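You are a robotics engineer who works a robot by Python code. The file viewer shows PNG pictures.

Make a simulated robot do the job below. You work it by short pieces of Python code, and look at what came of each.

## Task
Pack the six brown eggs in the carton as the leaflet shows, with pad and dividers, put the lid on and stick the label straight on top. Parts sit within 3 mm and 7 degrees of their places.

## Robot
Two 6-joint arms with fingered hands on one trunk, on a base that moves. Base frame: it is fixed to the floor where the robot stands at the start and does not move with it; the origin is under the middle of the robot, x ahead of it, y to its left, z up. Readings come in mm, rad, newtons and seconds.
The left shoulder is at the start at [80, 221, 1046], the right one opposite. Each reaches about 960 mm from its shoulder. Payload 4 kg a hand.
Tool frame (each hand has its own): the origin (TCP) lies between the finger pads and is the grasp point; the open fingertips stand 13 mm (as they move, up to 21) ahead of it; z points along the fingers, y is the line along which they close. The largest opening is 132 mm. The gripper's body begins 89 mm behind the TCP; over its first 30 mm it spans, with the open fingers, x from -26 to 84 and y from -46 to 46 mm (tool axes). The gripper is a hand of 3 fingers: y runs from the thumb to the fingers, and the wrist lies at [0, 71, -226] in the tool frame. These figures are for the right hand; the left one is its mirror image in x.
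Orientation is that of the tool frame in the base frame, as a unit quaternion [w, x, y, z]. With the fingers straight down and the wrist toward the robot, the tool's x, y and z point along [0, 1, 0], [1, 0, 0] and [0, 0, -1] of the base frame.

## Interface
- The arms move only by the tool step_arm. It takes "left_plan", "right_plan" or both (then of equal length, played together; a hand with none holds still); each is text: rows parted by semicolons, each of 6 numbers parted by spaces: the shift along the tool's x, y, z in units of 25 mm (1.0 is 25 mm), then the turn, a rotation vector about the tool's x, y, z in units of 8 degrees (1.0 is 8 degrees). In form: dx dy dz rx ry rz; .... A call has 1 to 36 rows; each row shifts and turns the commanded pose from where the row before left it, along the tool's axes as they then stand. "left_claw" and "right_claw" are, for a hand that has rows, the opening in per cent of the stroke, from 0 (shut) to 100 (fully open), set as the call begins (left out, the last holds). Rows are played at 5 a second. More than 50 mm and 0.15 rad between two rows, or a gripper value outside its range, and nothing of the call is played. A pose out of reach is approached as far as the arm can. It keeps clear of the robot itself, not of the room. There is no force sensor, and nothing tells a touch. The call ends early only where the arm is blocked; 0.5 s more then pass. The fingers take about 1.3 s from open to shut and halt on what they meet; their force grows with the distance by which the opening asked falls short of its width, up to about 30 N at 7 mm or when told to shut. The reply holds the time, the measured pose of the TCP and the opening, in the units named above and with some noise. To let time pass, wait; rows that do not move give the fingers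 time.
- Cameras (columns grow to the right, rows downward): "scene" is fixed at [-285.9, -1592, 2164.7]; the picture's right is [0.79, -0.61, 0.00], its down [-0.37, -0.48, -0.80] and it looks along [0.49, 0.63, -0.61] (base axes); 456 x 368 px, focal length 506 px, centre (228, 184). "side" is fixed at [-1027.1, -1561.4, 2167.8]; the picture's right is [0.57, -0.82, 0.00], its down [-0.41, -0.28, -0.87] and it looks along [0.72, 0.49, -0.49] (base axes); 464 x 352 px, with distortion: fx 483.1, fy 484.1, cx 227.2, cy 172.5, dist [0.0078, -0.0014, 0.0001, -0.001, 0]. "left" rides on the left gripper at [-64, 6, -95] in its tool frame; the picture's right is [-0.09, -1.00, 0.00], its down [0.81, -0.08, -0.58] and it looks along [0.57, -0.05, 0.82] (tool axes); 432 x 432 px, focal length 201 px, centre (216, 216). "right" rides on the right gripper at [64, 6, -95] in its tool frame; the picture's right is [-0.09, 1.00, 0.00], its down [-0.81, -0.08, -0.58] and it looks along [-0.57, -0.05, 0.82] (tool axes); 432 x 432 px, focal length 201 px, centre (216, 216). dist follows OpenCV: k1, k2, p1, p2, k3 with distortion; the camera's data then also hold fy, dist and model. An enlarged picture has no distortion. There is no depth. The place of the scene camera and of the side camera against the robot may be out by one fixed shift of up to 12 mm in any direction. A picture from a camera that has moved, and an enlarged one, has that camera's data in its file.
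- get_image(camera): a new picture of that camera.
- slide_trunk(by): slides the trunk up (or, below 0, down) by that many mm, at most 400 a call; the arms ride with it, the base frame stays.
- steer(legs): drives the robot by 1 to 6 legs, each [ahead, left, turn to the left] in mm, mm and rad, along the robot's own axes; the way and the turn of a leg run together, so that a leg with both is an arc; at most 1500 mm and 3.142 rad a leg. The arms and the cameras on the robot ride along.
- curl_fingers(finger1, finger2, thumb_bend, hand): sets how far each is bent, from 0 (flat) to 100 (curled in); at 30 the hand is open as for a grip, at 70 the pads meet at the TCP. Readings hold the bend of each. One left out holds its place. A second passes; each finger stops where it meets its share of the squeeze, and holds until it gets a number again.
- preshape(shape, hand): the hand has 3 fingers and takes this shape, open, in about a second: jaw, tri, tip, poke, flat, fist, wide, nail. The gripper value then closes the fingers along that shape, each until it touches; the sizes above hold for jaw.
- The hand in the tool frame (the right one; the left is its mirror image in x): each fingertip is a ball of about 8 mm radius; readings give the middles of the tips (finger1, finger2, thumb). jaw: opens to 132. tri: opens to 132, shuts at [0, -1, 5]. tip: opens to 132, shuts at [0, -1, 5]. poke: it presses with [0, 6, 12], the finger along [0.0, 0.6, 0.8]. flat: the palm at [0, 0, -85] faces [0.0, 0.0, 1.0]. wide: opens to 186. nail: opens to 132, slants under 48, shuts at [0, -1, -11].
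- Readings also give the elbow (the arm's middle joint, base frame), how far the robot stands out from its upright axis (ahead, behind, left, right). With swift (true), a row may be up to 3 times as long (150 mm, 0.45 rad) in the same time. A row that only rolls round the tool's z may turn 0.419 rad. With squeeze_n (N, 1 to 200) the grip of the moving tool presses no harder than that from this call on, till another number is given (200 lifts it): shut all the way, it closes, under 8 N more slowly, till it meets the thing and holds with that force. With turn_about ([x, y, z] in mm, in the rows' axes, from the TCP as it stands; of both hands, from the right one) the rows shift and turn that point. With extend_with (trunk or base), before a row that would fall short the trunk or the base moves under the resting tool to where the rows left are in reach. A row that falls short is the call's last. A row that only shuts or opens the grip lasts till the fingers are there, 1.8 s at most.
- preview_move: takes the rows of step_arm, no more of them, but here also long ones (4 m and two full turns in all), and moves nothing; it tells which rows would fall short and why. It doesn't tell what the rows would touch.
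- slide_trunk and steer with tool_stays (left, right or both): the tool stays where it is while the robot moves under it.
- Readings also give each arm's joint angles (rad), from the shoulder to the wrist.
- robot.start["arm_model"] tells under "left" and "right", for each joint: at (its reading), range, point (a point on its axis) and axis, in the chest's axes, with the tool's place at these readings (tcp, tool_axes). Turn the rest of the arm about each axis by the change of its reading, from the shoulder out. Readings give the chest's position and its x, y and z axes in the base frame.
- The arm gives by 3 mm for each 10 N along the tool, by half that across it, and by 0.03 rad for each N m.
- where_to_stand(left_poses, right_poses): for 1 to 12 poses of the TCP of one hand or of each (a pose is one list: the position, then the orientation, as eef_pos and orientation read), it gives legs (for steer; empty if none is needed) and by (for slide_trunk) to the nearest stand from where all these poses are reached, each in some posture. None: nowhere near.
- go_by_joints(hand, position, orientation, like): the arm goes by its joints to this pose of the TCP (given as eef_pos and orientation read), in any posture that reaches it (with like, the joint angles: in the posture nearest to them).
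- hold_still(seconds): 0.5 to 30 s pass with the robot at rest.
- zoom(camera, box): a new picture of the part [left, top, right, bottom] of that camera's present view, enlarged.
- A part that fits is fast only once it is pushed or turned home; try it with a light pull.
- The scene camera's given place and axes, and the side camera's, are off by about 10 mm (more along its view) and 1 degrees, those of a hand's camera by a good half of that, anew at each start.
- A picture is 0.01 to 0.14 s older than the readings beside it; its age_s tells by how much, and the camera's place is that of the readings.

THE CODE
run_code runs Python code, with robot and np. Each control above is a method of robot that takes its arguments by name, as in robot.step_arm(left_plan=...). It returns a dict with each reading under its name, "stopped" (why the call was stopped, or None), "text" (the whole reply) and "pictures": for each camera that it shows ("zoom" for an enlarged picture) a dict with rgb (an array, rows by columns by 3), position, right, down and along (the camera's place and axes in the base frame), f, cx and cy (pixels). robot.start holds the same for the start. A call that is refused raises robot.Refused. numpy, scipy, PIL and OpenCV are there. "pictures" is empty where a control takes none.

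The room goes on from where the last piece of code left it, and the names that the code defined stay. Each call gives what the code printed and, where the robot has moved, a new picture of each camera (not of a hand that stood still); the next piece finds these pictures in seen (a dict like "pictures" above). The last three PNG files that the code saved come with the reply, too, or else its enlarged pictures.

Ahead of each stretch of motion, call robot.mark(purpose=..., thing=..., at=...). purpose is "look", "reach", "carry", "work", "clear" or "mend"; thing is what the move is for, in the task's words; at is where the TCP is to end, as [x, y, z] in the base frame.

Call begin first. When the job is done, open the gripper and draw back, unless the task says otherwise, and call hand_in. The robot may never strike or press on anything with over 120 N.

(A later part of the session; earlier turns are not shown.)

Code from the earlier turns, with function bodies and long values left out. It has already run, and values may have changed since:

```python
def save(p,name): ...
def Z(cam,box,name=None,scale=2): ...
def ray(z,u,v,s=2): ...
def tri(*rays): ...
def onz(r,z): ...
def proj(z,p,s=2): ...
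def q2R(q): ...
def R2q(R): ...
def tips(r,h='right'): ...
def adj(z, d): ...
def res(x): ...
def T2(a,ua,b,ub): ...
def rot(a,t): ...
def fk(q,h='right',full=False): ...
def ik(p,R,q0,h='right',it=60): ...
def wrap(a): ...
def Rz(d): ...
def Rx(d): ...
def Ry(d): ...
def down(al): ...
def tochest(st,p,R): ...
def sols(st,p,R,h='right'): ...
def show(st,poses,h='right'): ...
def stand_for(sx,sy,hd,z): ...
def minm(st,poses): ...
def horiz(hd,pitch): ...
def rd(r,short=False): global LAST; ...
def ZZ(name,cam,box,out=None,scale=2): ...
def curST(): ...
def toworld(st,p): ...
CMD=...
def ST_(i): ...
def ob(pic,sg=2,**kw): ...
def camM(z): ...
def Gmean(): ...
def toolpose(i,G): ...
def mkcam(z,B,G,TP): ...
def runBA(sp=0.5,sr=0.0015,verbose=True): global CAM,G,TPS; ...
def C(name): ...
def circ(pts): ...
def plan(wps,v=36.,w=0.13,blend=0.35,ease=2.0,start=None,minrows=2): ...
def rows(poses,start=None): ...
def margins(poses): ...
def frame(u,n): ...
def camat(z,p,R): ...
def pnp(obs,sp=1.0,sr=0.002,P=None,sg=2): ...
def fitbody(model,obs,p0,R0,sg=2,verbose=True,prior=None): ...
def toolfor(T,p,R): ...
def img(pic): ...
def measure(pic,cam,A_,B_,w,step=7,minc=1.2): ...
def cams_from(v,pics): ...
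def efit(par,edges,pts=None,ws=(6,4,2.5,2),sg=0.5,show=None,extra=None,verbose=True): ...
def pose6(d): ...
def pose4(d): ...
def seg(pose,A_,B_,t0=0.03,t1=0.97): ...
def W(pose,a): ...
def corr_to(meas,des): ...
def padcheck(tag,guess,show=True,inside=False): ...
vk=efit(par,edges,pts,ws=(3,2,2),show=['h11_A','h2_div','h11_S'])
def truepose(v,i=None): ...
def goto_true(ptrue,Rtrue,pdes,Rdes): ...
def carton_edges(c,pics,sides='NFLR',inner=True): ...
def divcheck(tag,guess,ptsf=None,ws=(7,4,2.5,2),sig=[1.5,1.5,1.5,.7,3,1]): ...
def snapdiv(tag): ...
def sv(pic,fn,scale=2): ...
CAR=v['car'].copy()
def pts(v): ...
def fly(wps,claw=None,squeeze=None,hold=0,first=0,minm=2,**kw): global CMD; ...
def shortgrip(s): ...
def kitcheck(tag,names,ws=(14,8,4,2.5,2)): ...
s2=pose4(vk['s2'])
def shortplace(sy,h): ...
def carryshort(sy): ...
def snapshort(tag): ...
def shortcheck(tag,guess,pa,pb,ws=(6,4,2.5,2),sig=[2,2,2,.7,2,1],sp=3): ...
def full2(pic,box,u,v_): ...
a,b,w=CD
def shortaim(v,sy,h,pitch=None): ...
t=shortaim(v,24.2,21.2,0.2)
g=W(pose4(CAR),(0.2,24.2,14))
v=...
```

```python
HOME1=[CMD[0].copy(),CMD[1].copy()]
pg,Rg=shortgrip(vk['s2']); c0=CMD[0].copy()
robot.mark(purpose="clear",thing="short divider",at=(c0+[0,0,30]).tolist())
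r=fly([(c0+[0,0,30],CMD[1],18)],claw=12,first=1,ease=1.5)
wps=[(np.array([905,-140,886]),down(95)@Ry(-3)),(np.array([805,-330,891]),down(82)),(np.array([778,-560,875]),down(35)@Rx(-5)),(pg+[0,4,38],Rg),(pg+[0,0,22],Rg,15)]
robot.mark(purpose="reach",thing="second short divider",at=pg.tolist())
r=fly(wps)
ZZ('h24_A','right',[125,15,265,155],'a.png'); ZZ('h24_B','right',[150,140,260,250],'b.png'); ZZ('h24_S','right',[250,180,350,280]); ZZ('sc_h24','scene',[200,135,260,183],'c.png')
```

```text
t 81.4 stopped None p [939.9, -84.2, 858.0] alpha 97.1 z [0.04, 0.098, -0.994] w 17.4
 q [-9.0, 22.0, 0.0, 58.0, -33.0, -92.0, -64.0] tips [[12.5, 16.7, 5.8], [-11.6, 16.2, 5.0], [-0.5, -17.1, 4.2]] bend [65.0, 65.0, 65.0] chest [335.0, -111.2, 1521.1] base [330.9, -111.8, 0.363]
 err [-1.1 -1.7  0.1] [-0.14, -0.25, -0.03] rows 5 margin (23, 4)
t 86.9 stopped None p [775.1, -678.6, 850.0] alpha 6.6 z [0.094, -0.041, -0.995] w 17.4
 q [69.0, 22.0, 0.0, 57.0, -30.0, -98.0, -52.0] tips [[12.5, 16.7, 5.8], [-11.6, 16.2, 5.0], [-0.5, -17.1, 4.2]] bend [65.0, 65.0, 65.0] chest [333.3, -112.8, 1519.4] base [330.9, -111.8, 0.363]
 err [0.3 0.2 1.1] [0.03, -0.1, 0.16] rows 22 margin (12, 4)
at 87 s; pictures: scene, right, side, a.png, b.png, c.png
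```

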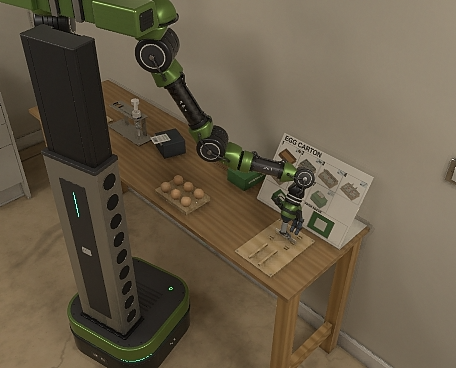

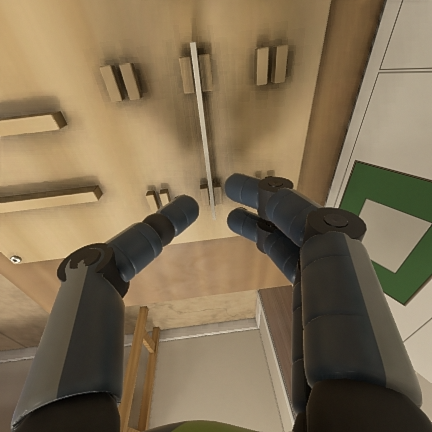

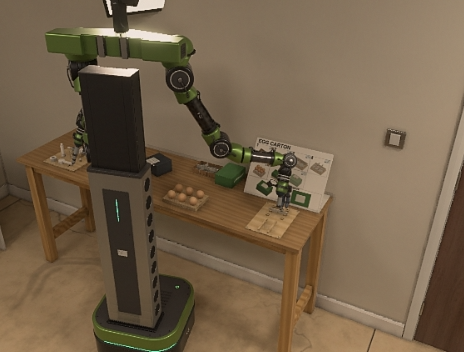

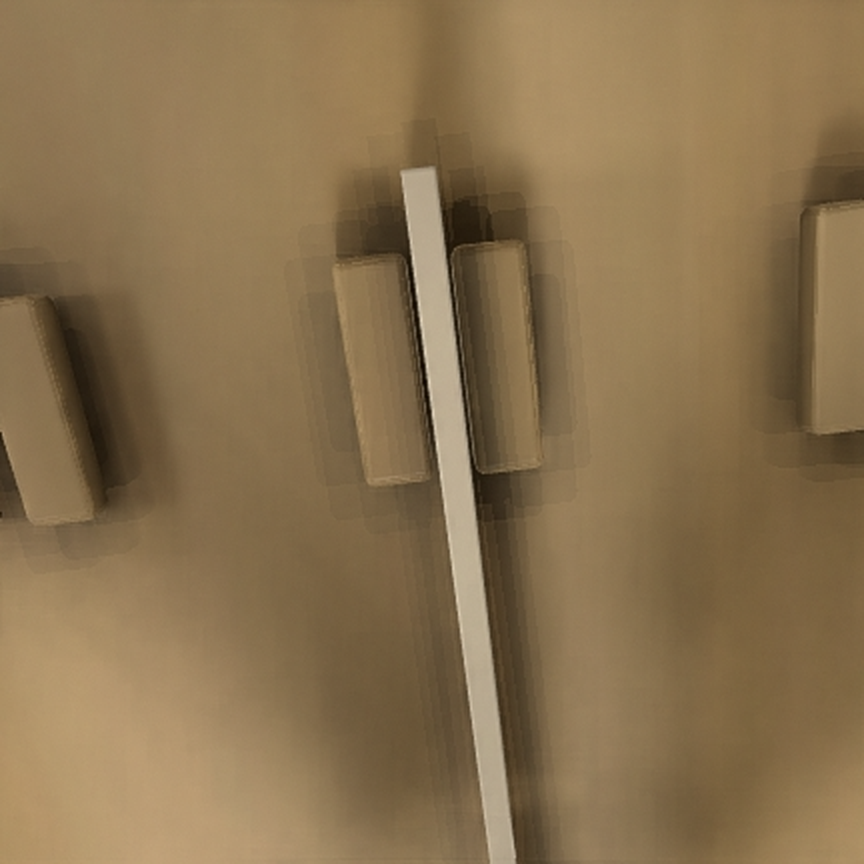

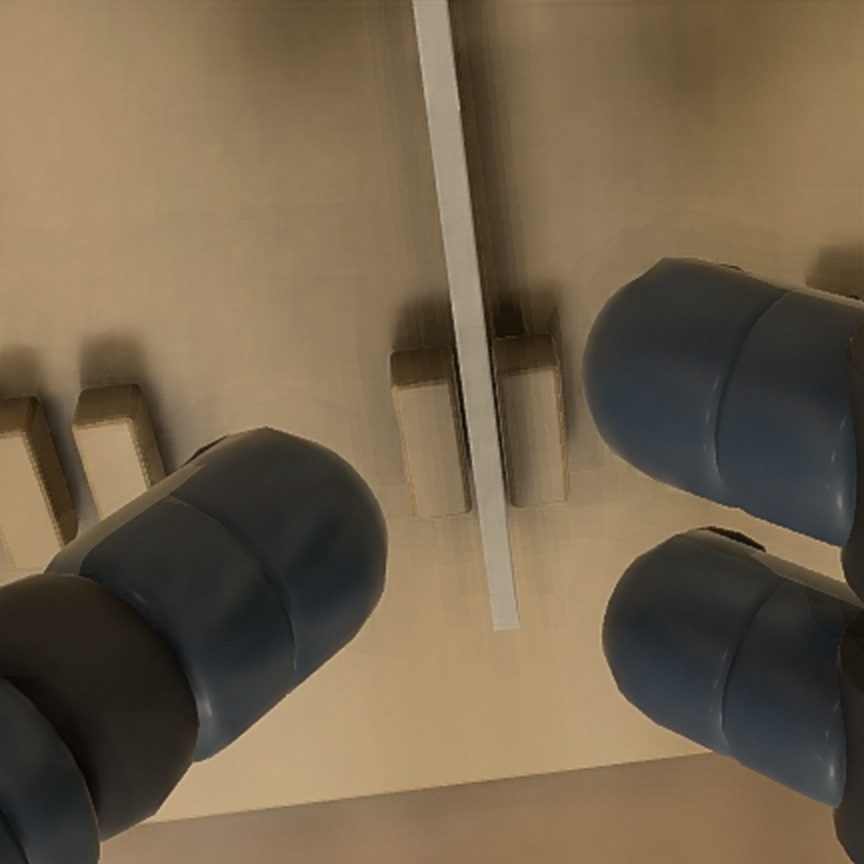

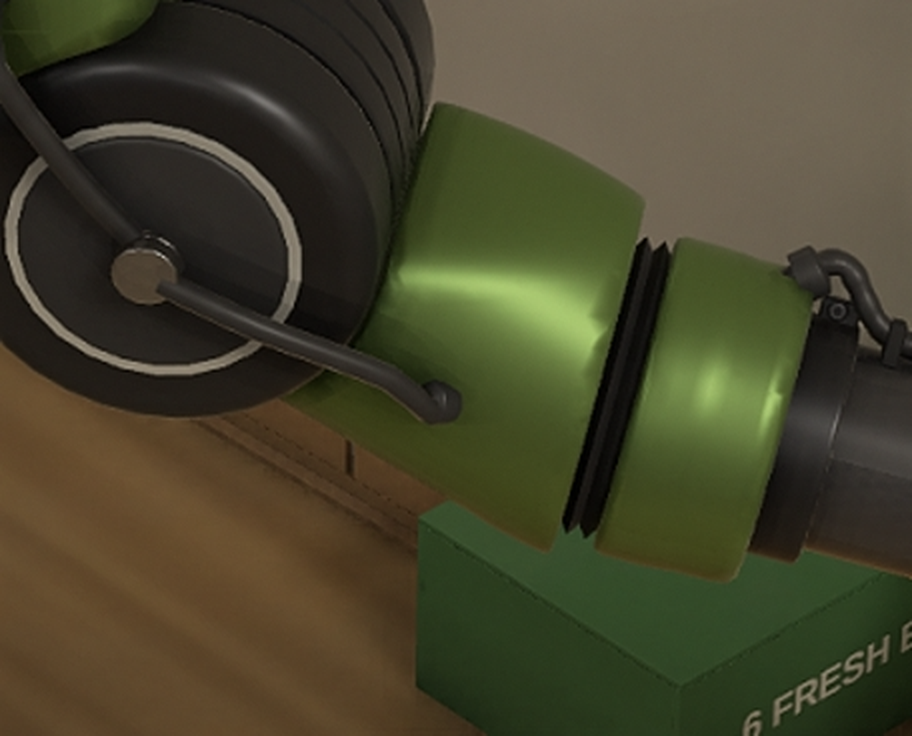

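```python
pt,Rt=pnp([('h24_A',W(s2,(0,50.05,0)),(418.5,168.5)),('h24_B',W(s2,(0,-50.05,0)),(507,629))],sp=2,sr=0.002,sg=1.5)
t=goto_true(pt,Rt,pg,Rg); print(t[0]-pg)
assert np.linalg.norm(t[0]-pg)<3
r=fly([t+(10,)])
r=fly([],claw=0,squeeze=12,hold=1)
c0=CMD[0].copy(); ph=HOME1[0]+Rz(CAR[3])@np.array([0,-48.4,0.8+23.5]); Rh=HOME1[1]
wps=[(c0+[0,0,14],CMD[1],10),(c0+[0,5,36],Rz(4)@CMD[1],20),(np.array([785,-540,882]),down(45)@Rx(-3)),(np.array([815,-335,893]),down(88)),(np.array([915,-185,893]),Rh),(ph+[-3,-5,22],Rh),(ph,Rh,12)]
robot.mark(purpose="carry",thing="second short divider",at=(ph-[0,0,24]).tolist())
r=fly(wps)
def snapshort(tag):
    ZZ(tag+'_A','right',[156,15,228,87]); ZZ(tag+'_B','right',[165,135,275,245]); ZZ(tag+'_all','right',[60,15,420,255]); ZZ('sc_'+tag,'scene',[200,135,260,183]); ZZ('side_'+tag,'side',[182,146,242,192]);
    ZZ(tag+'_TL','right',[60,35,200,245]); ZZ(tag+'_TR','right',[240,10,420,190])
snapshort('h25'); sv('h25_A','a.png'); sv('h25_B','b.png'); sv('sc_h25','c.png')
```

```text
pnp res [ 0.  0. -0.  0.] true-cmd [ 0.4 -0.8  0.8] [0.08, -0.09, 0.1]
[-0.4  0.8 -0.8]
t 88.4 stopped None p [774.2, -678.2, 826.4] alpha 6.6 z [0.087, -0.043, -0.995] w 17.4
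 q [68.0, 23.0, 0.0, 50.0, -30.0, -93.0, -49.0] tips [[12.5, 16.7, 5.8], [-11.6, 16.2, 5.0], [-0.5, -17.1, 4.2]] bend [65.0, 65.0, 65.0] chest [333.4, -112.8, 1519.4] base [330.9, -111.8, 0.363]
 err [-0.2 -0.2  0.3] [0.01, 0.2, 0.25] rows 5 margin (18, 4)
t 89.9 stopped None p [774.1, -678.0, 826.2] alpha 6.6 z [0.087, -0.043, -0.995] w 1.9
 q [68.0, 23.0, 0.0, 50.0, -30.0, -94.0, -49.0] tips [[11.4, 7.5, 5.1], [-12.5, 6.6, 5.2], [-0.5, -7.0, 2.5]] bend [70.0, 70.0, 73.0] chest [333.5, -112.9, 1519.4] base [330.9, -111.8, 0.363]
 err [-0.3 -0.   0.1] [0.01, 0.2, 0.25] rows 1 margin (22, 4)
t 95.7 stopped None p [945.7, -132.7, 853.0] alpha 97.1 z [0.034, 0.096, -0.995] w 0.5
 q [-4.0, 19.0, 0.0, 62.0, -34.0, -90.0, -68.0] tips [[11.4, 7.5, 5.1], [-12.5, 6.6, 5.2], [-0.4, -7.5, 3.4]] bend [71.0, 71.0, 72.0] chest [334.5, -110.4, 1520.2] base [330.9, -111.8, 0.363]
 err [-1.3 -2.1  0.8] [-0.28, 0.08, -0.01] rows 24 margin (15, 4)
at 96 s; pictures: scene, right, side, a.png, b.png, c.png
```

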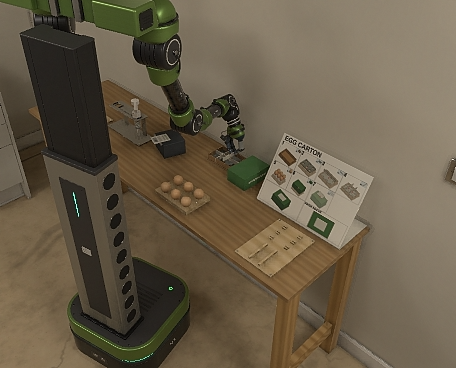

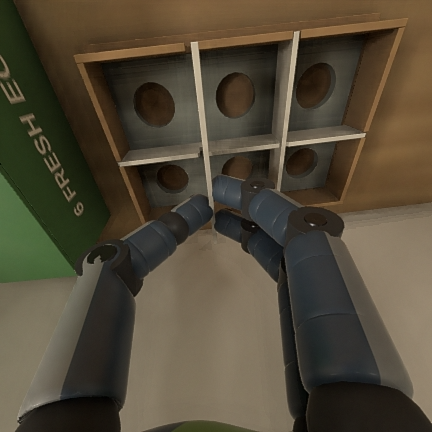

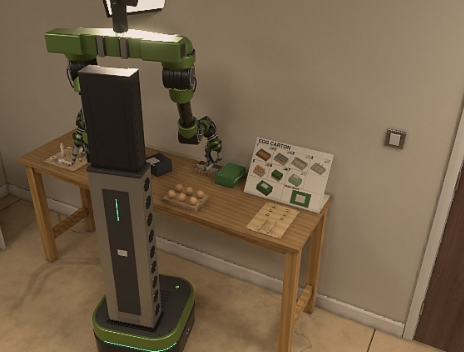

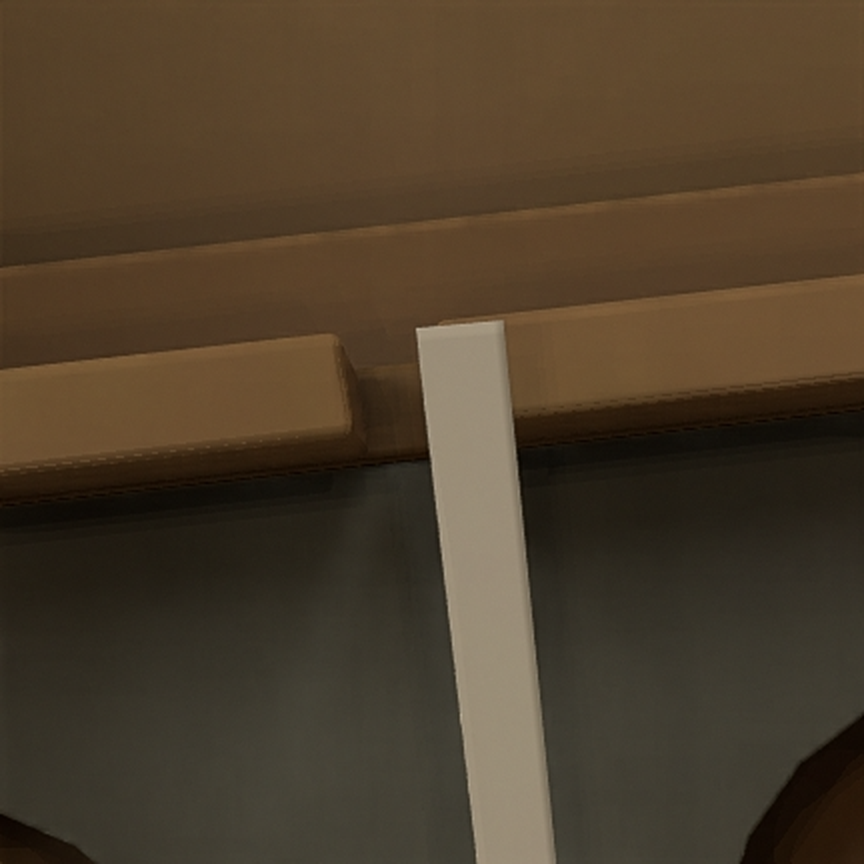

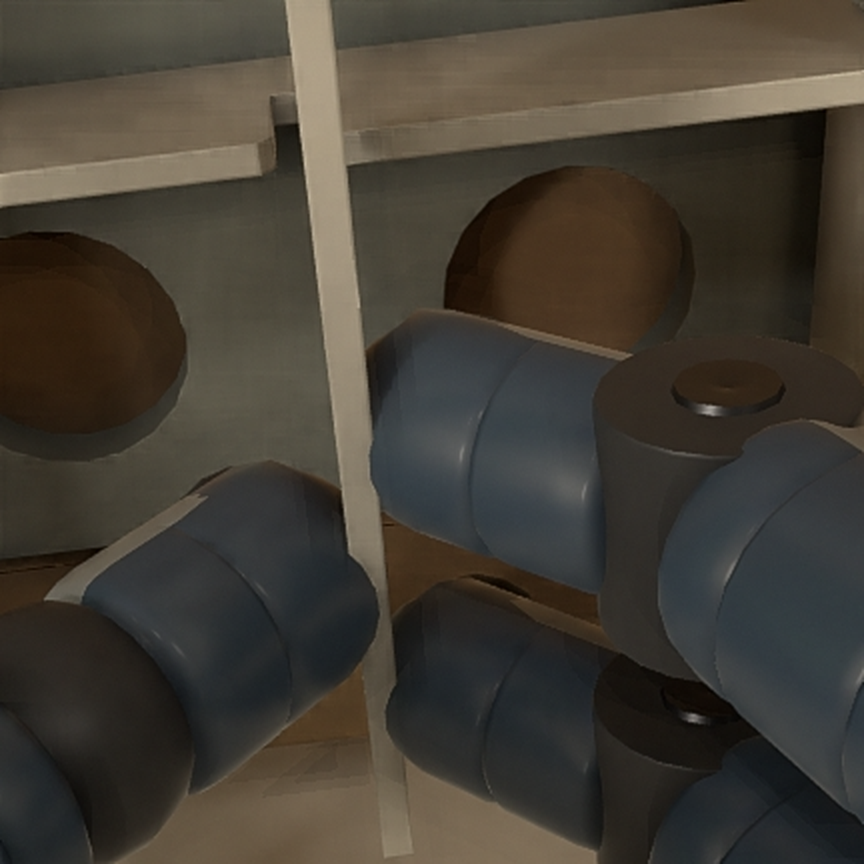

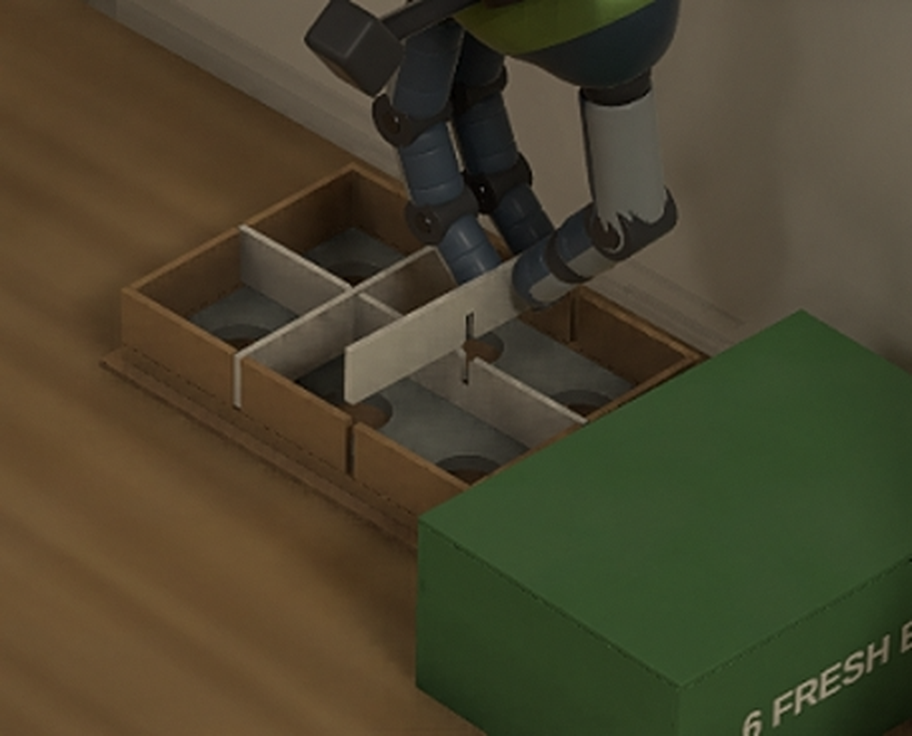

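```python
CORN=[('h25_TR',(-a,b,0),full2('h25_TR',None,407.5,18)),('h25_TL',(-a,-b,0),full2('h25_TL',None,74,55)),('h25_A',(-a,-26.0,0),(337,334))]
g=W(pose4(CAR),(0.5,-22.5,24))
v=shortcheck('h25',[g[0],g[1],g[2],CAR[3]+90,0,0],[(417,328),(501,320)],(398,856))
c=pose4(v['car']); cs=cams_from(v,['h25_A','h25_B'])
for k,uv,z_ in (('h25_A',(339,337),0),('h25_A',(351,432),0),('h25_A',(438,325),0),('h25_B',(272,140),-1.3),('h25_B',(275,168),-1.3)): print(k,(c[1].T@(onz(ray(cs[k],*uv),c[0][2]+z_)-c[0])).round(2).tolist())
```

```text
car [917.78, -111.54, 829.26, 7.05] +- [0.28, 0.26, 0.28, 0.08]
  lg [0.41, -0.0, -0.02, 0.06] +- [0.12, 0.3, 0.29, 0.08]
  div [922.1, -133.64, 853.57, 96.24, -0.0, 0.84] +- [0.27, 0.28, 0.31, 0.09, 0.74, 0.38]
  st35 [-0.1, 0.04, 0.08, -0.07, 1.31, -0.56] +- [0.15, 0.1, 0.08, 0.28, 0.28, 0.3]
  scene [0.21, 0.14] +- [0.23, 0.24]
  side [0.4, 0.18] +- [0.25, 0.22]
  edges [0.03, None, 0.16, 0.26, None, -0.98, 0.33, None, -0.04, 0.1, -0.0, 0.06, 0.07, 0.02, 0.36, -0.14, 0.1, -0.11, None, -0.07, None, None, 0.0, None, None, 0.02, None, -0.04, 0.07, -0.09, 0.05, 0.01, -0.06, 0.04, 0.02, 0.02, 0.02, 0.12, -0.14]
bottom ends in carton frame [[-48.75, -21.76, 5.05], [1.29, -22.47, 4.32], [51.33, -23.17, 3.59]]
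h25_A [-50.04, -25.92, 0.0]
h25_A [-47.35, -25.97, 0.0]
h25_A [-50.07, -22.28, 0.0]
h25_B [-0.48, -25.99, -1.3]
h25_B [1.7, -26.06, -1.3]
at 96 s; pictures: a.png, b.png, c.png
```

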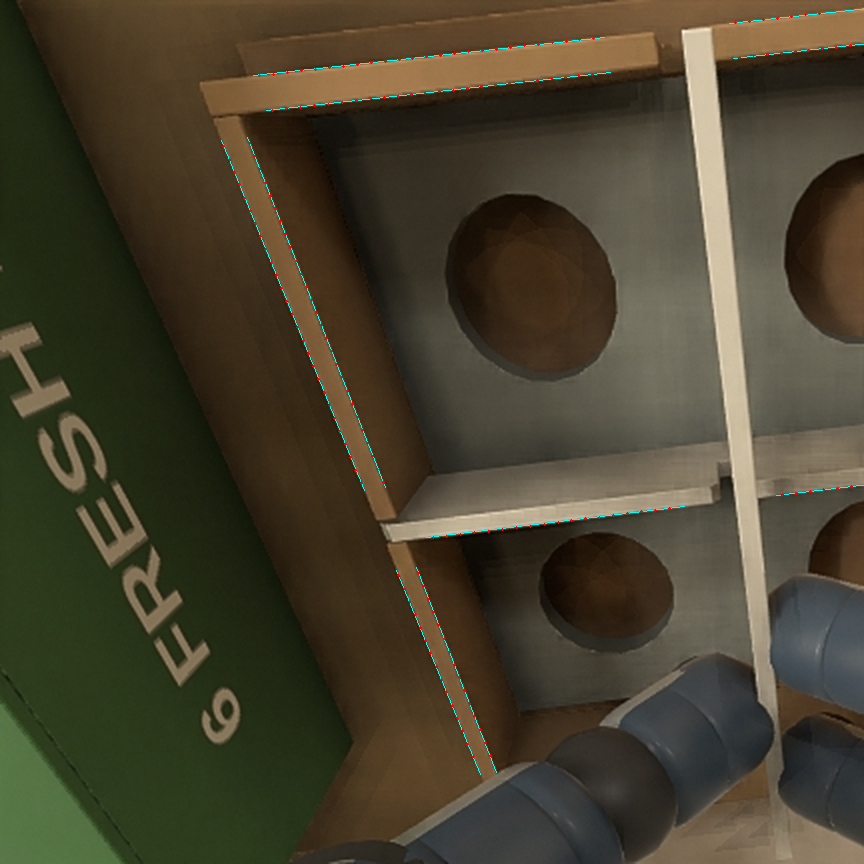

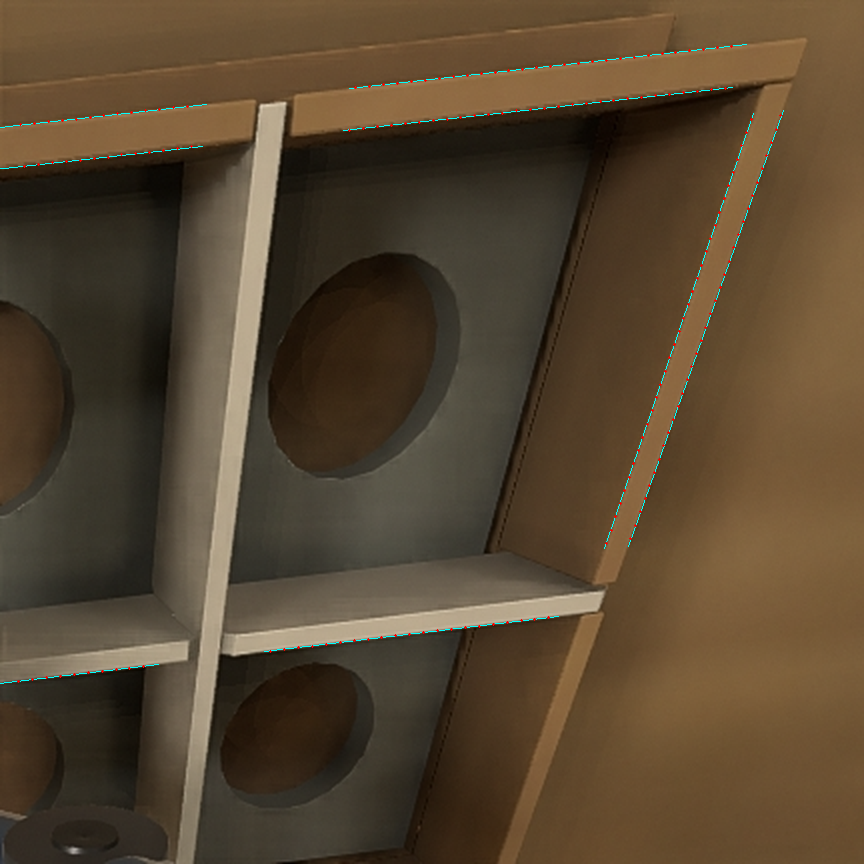

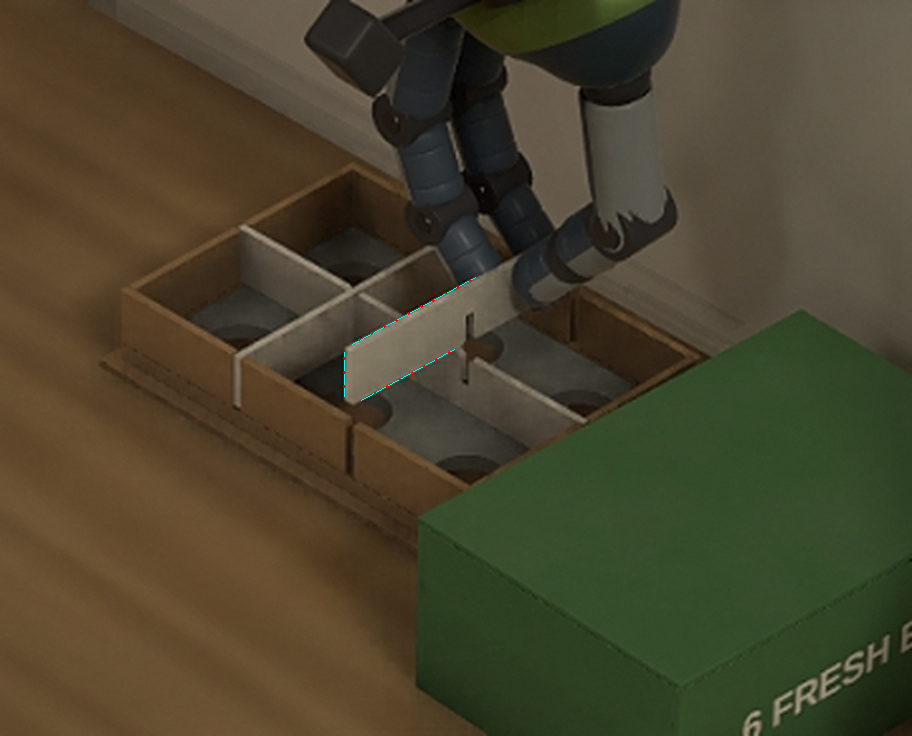

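```python
t=shortaim(v,-24.15,22,-0.4)
r=fly([t+(2,)],w=0.02)
snapshort('h26'); CORN=[]
g=W(pose4(CAR),(0.2,-24.15,22))
v=shortcheck('h26',[g[0],g[1],g[2],CAR[3]+90,0,0],[(417,328),(501,320)],(398,856),ws=(16,9,5,2.5,2),sig=[1,1,1,.5,1,.5])
sv('h26_A','a.png'); sv('h26_B','b.png')
```

```text
t 96.8 stopped None p [945.6, -131.6, 851.3] alpha 98.2 z [0.05, 0.092, -0.995] w 0.6
 q [-4.0, 18.0, 0.0, 63.0, -34.0, -89.0, -68.0] tips [[11.4, 7.5, 5.1], [-12.5, 6.6, 5.2], [-0.4, -7.5, 3.4]] bend [71.0, 71.0, 72.0] chest [334.5, -110.3, 1520.2] base [330.9, -111.8, 0.363]
 err [-0.2  0.4  1.1] [-0.28, -0.03, 0.16] rows 4 margin (25, 4)
  car [917.74, -111.52, 829.22, 7.05] +- [0.28, 0.25, 0.28, 0.07]
  lg [0.42, -0.0, -0.02, 0.06] +- [0.12, 0.3, 0.29, 0.08]
  div [921.81, -135.41, 851.54, 97.16, 0.25, 0.0] +- [0.27, 0.26, 0.3, 0.09, 0.62, 0.31]
  st36 [-0.06, 0.08, 0.02, -0.32, 0.45, -0.11] +- [0.16, 0.1, 0.08, 0.27, 0.27, 0.3]
  scene [0.22, 0.07] +- [0.23, 0.22]
  side [0.4, 0.24] +- [0.25, 0.2]
  edges [0.01, None, 0.05, 0.25, None, -0.85, 0.31, None, -0.1, 0.07, 0.0, 0.0, -0.04, 0.1, 0.22, -0.17, 0.13, -0.05, None, -0.12, None, None, 0.02, None, None, -0.02, None, -0.04, 0.05, -0.06, 0.02, -0.01, -0.05, 0.0, 0.01, 0.06, -0.04, 0.08, -0.07]
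bottom ends in carton frame [[-48.94, -24.4, 2.32], [1.1, -24.3, 2.32], [51.15, -24.2, 2.32]]
at 97 s; pictures: scene, side, c.png, a.png, b.png
```

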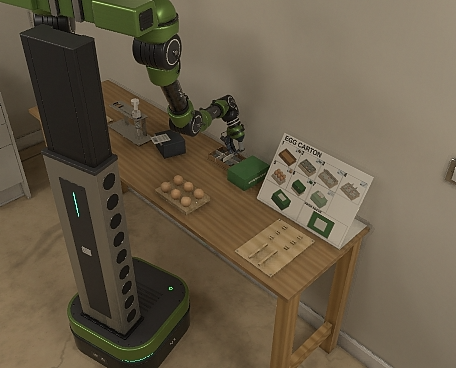

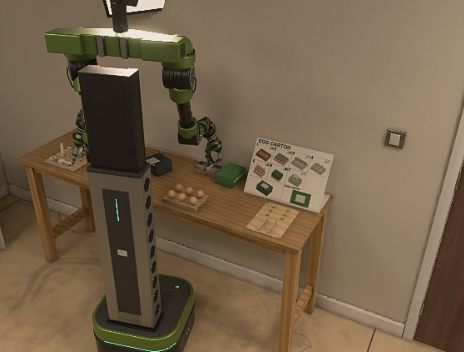

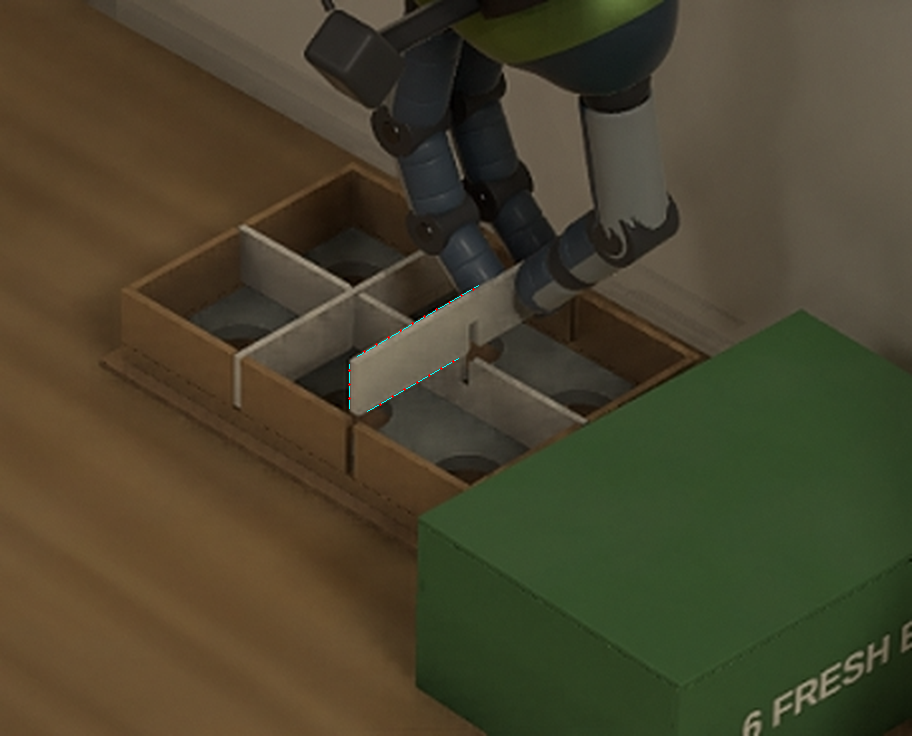

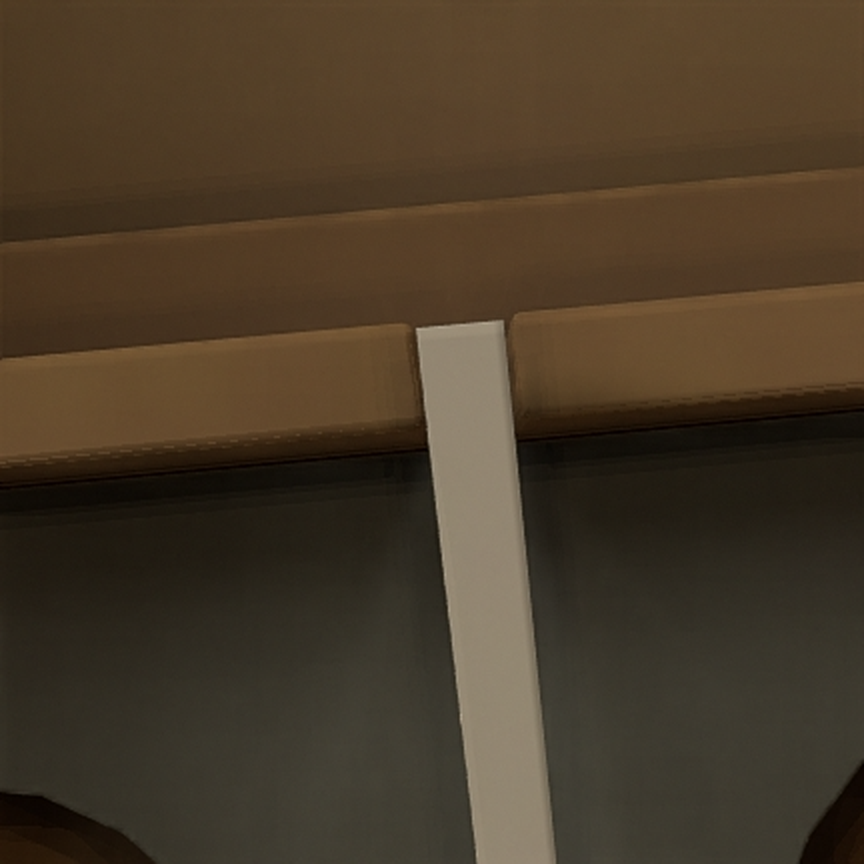

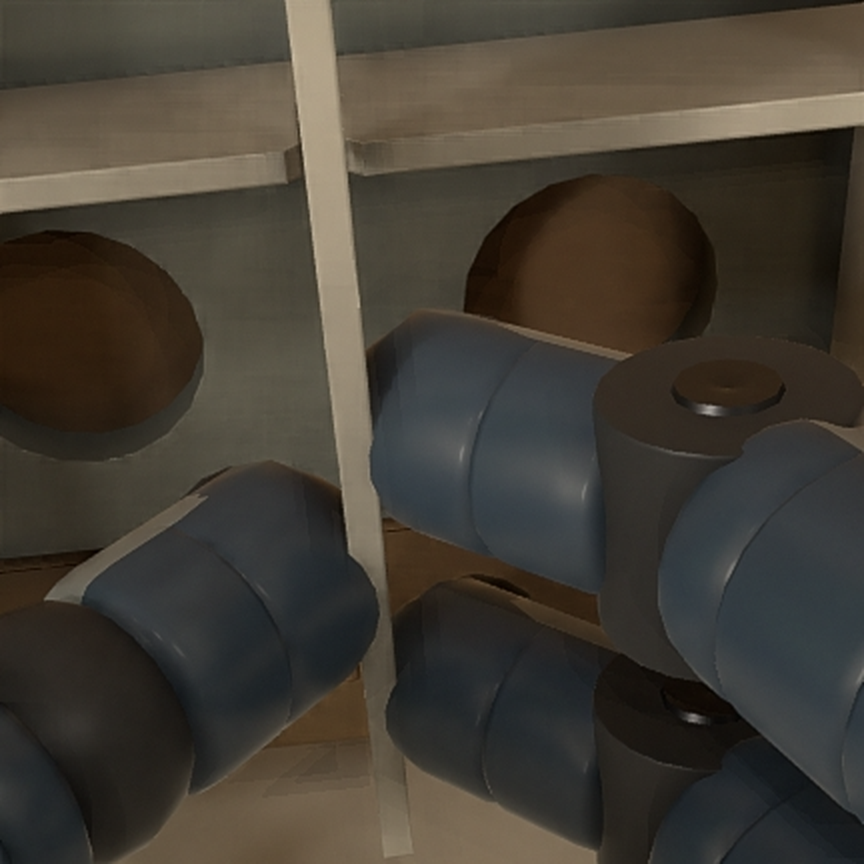

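```python
c0=CMD[0].copy(); dx=Rz(CAR[3])@np.array([-0.7,0.1,0])
r=fly([(c0+dx*0.7-[0,0,2],CMD[1],2),(c0+dx-[0,0,8.3],CMD[1],2.4)],ease=0.8)
snapshort('h27')
g=W(pose4(CAR),(0.3,-24.15,14))
v=shortcheck('h27',[g[0],g[1],g[2],CAR[3]+90,0,0],[(417,328),(501,320)],(398,856),ws=(16,9,5,2.5,2),sig=[1,1,1,.5,1,.5],sp=8)
sv('h27_A','a.png'); sv('h27_B','b.png')
```

```text
t 98.1 stopped None p [943.7, -132.3, 844.1] alpha 98.1 z [0.052, 0.092, -0.994] w 1.4
 q [-4.0, 18.0, 0.0, 61.0, -34.0, -88.0, -68.0] tips [[11.4, 7.5, 5.1], [-12.0, 6.0, 3.6], [-0.4, -7.5, 3.4]] bend [70.0, 71.0, 72.0] chest [332.9, -110.2, 1519.1] base [330.8, -111.8, 0.363]
 err [-1.4 -0.3  2.2] [-0.27, -0.14, 0.04] rows 5 margin (26, 4)
  car [917.78, -109.54, 829.43, 7.06] +- [0.31, 0.63, 0.36, 0.08]
  lg [-0.08, 0.0, -0.09, -0.98] +- [0.18, 0.3, 0.32, 0.21]
  div [919.46, -136.16, 841.03, 97.26, -0.17, -6.07] +- [0.34, 0.48, 0.57, 0.13, 0.66, 0.81]
  st37 [2.09, 0.2, 0.07, -0.45, -0.32, -1.56] +- [0.43, 0.13, 0.08, 0.31, 0.48, 0.56]
  scene [0.16, 0.07] +- [0.25, 0.24]
  side [0.41, 0.44] +- [0.25, 0.25]
  edges [-0.33, None, -0.84, -0.0, None, 1.49, 0.26, None, -0.19, -0.22, -0.43, -0.94, 0.12, 0.29, 1.76, -0.07, 0.07, 0.07, None, -0.51, None, None, 0.49, None, None, 0.0, None, -0.54, 0.17, -0.12, 0.49, -0.23, 0.31, -0.07, 0.3, -0.09, 0.09, 0.2, 0.2]
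bottom ends in carton frame [[-49.27, -26.72, -13.58], [0.5, -26.56, -8.29], [50.27, -26.4, -3.0]]
at 98 s; pictures: scene, right, side, c.png, a.png, b.png
```

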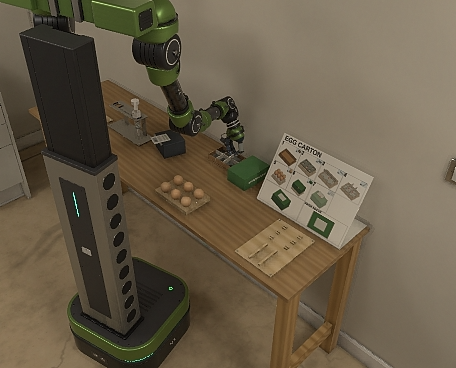

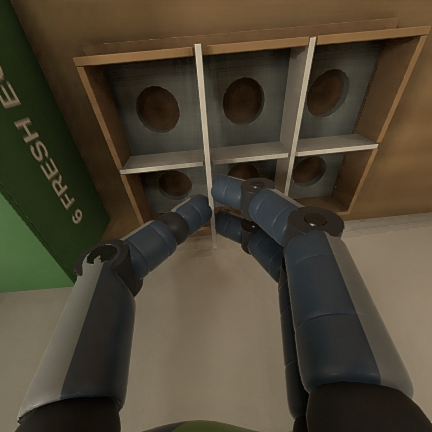

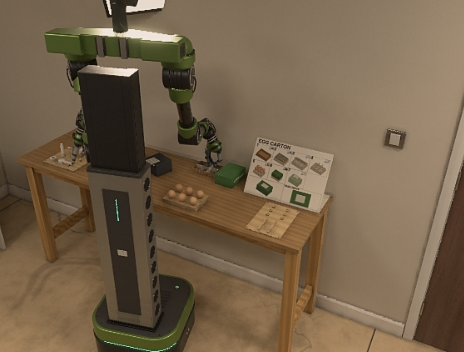

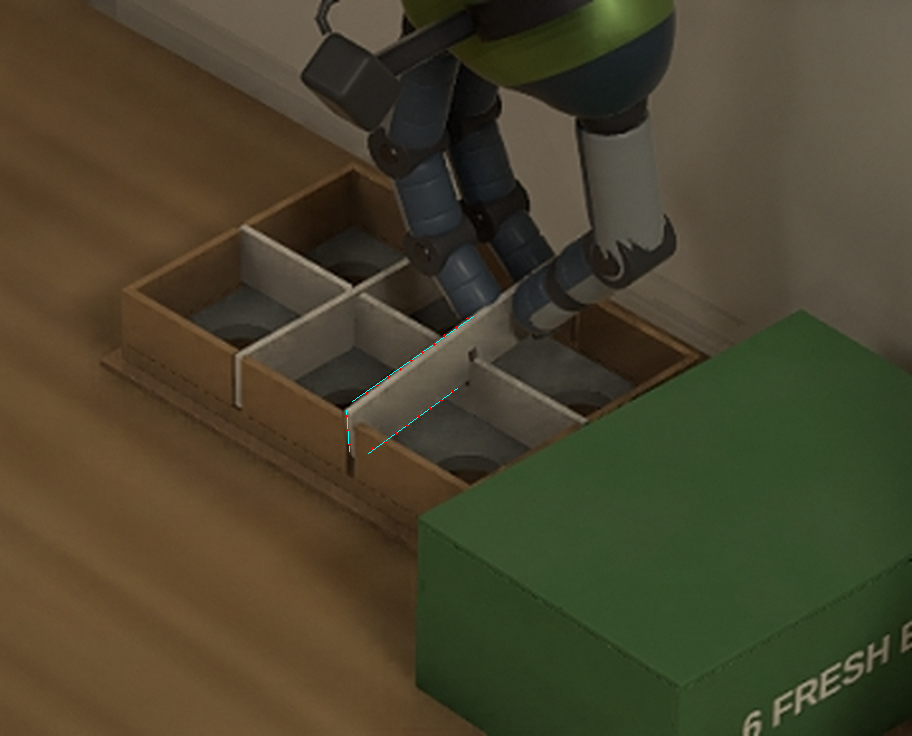

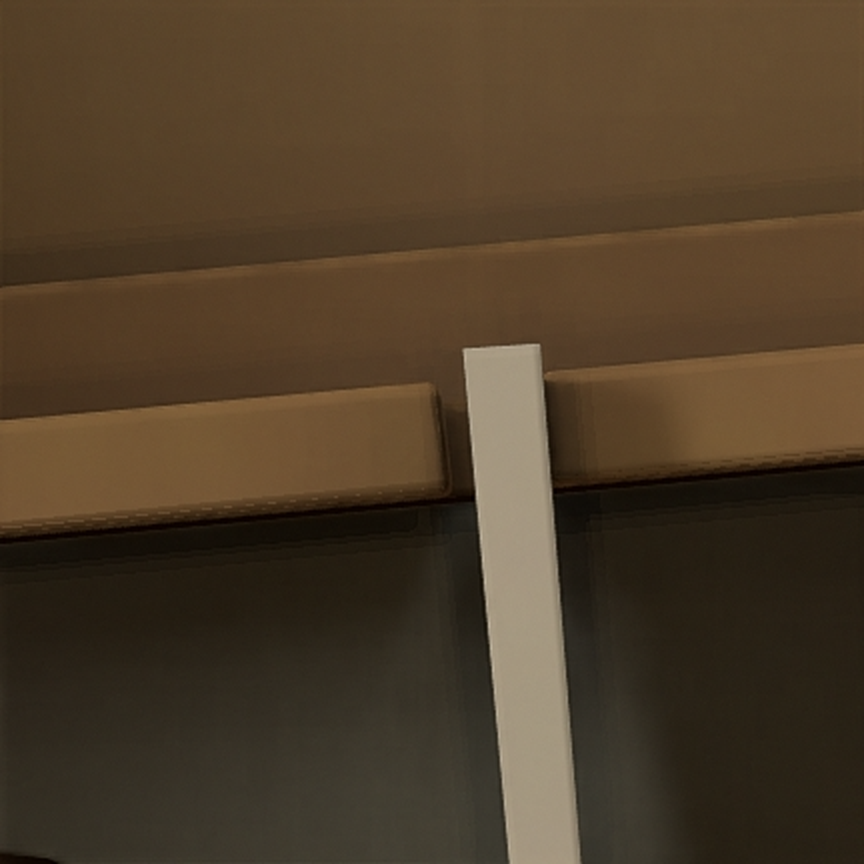

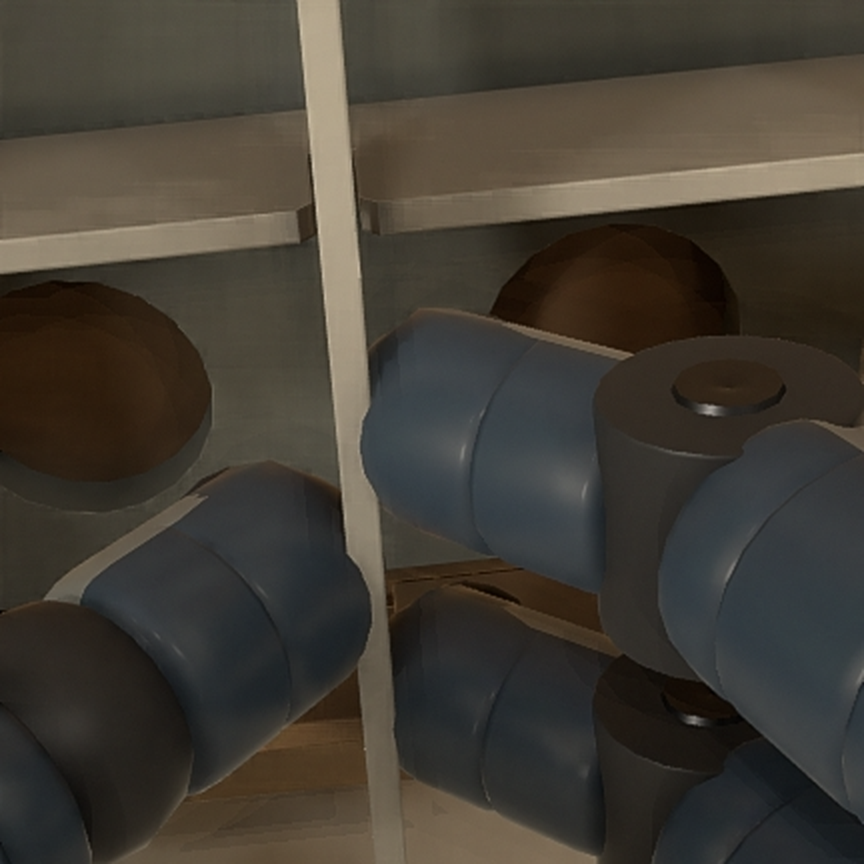

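```python
ZZ('h27_F','right',[178,195,250,267],'a.png'); ZZ('side_h27b','side',[196,158,226,181],'b.png'); ZZ('sc_h27b','scene',[218,148,248,172],'c.png')
```

```text
at 98 s; pictures: a.png, b.png, c.png
```

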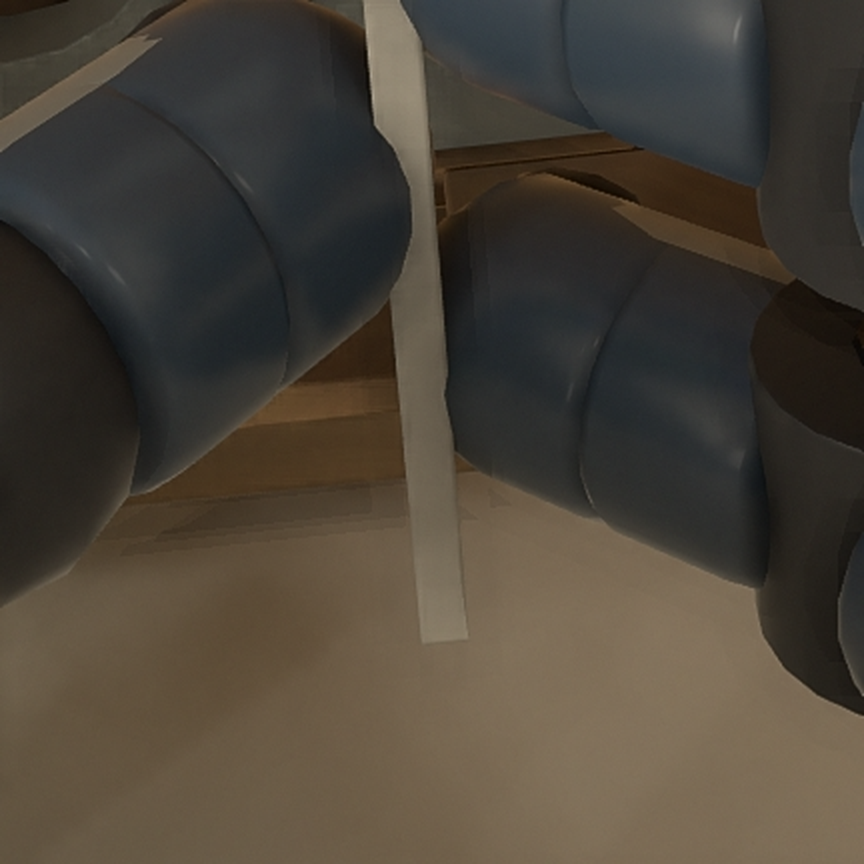

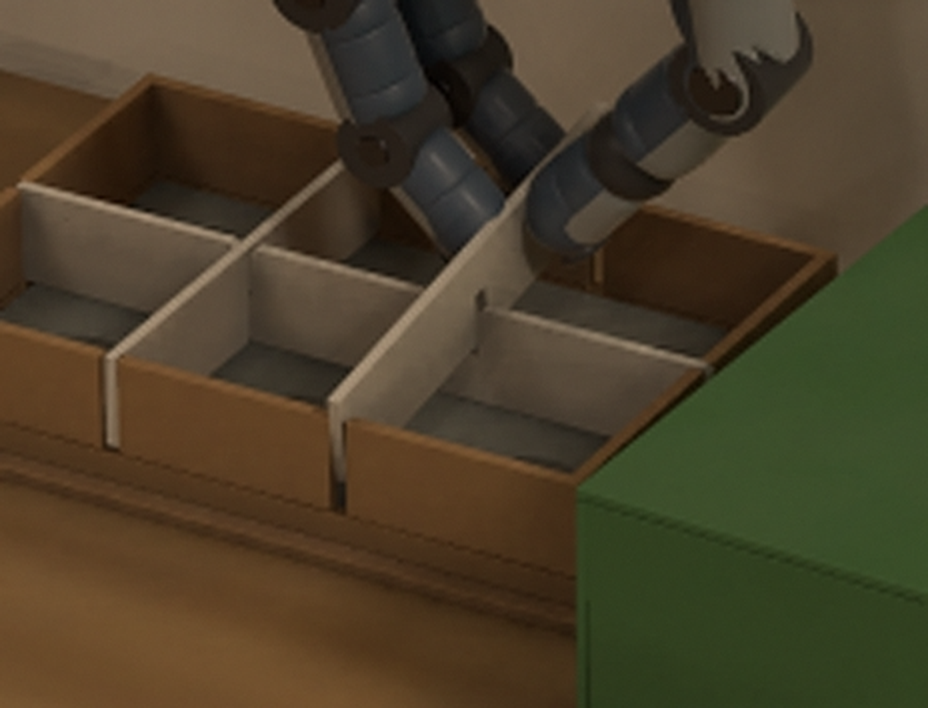

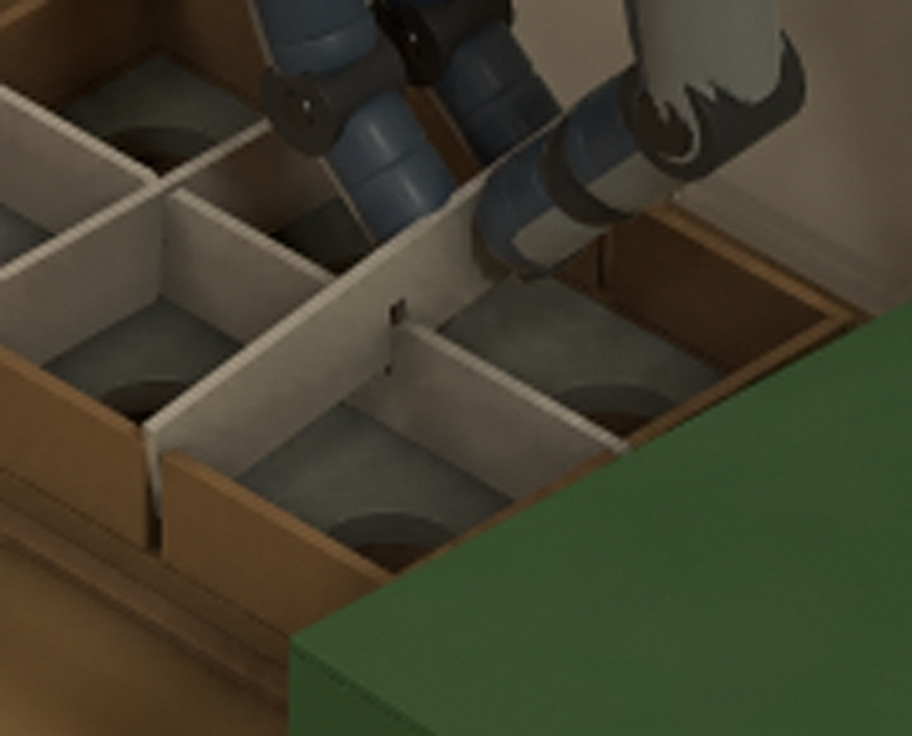

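```python
CORN=[('h27_TR',(-a,b,0),full2('h27_TR',None,430,26)),('h27_TL',(-a,-b,0),full2('h27_TL',None,73,58)),('h27_A',(-a,-25.95,0),(436,383))]
pb=full2('h27_B',None,178+444/12,195+640/12); print(pb)
CORN=CORN[2:]+[('h27_TL',(-a,-b,0),full2('h27_TL',None,73,58))]
g=W(pose4(CAR),(0.3,-24.3,12))
v=shortcheck('h27',[g[0],g[1],g[2],CAR[3]+90,0,-8],[(464,349),(540,344)],pb,ws=(5,2.5,2),sig=[2,2,3,1,1.5,4],sp=2)
c=pose4(v['car']); cs=cams_from(v,['h27_F','h27_A'])
print('far slot lips in picture',[proj(cs['h27_F'],W(c,(x,y,z))).round().tolist() for x,y,z in ((47.3,-26,0),(50.2,-26,0),(47.3,-22.3,0),(47.3,-22.3,-20),(47.3,-26,-20))])
po=pose6(v['div']); print('divider bottom far',[proj(cs['h27_F'],W(po,(s*1.25,-48.5,-20))).round().tolist() for s in (-1,1)])
pt,Rt=truepose(v); print('true-cmd',pt-CMD[0]); print('hand in carton frame',c[1].T@(pt-c[0]))
```

```text
(392.74520139234215, 890.1718216476049)
  car [917.83, -111.07, 829.43, 7.06] +- [0.28, 0.47, 0.34, 0.08]
  lg [0.17, 0.0, -0.07, -0.47] +- [0.16, 0.3, 0.3, 0.16]
  div [919.69, -136.71, 841.76, 95.95, -0.77, -8.47] +- [0.28, 0.38, 0.37, 0.14, 0.69, 0.49]
  st37 [1.02, 0.08, 0.1, -0.51, -0.79, -0.51] +- [0.33, 0.11, 0.08, 0.28, 0.39, 0.41]
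  scene [0.06, 0.14] +- [0.28, 0.24]
  side [0.4, 0.3] +- [0.25, 0.21]
  edges [-0.4, None, -1.03, 0.18, None, 1.95, 0.29, None, -0.17, -0.27, -0.42, -1.0, 0.21, 0.38, 2.06, -0.11, 0.09, 0.09, None, -0.43, None, None, 0.54, None, None, 0.03, None, -0.34, 0.05, -0.06, 0.31, -0.09, 0.16, -0.01, -0.02, -0.02, -0.02, 0.05, 0.0]
bottom ends in carton frame [[-47.84, -24.41, -14.82], [1.65, -25.47, -7.45], [51.14, -26.53, -0.07]]
far slot lips in picture [[424.0, 380.0], [428.0, 417.0], [486.0, 373.0], [453.0, 172.0], [397.0, 179.0]]
divider bottom far [[397.0, 409.0], [439.0, 405.0]]
true-cmd [-1.7 -1.6  1.8]
hand in carton frame [ 22.6 -25.5  14.3]
at 98 s; pictures: a.png, b.png, c.png
```

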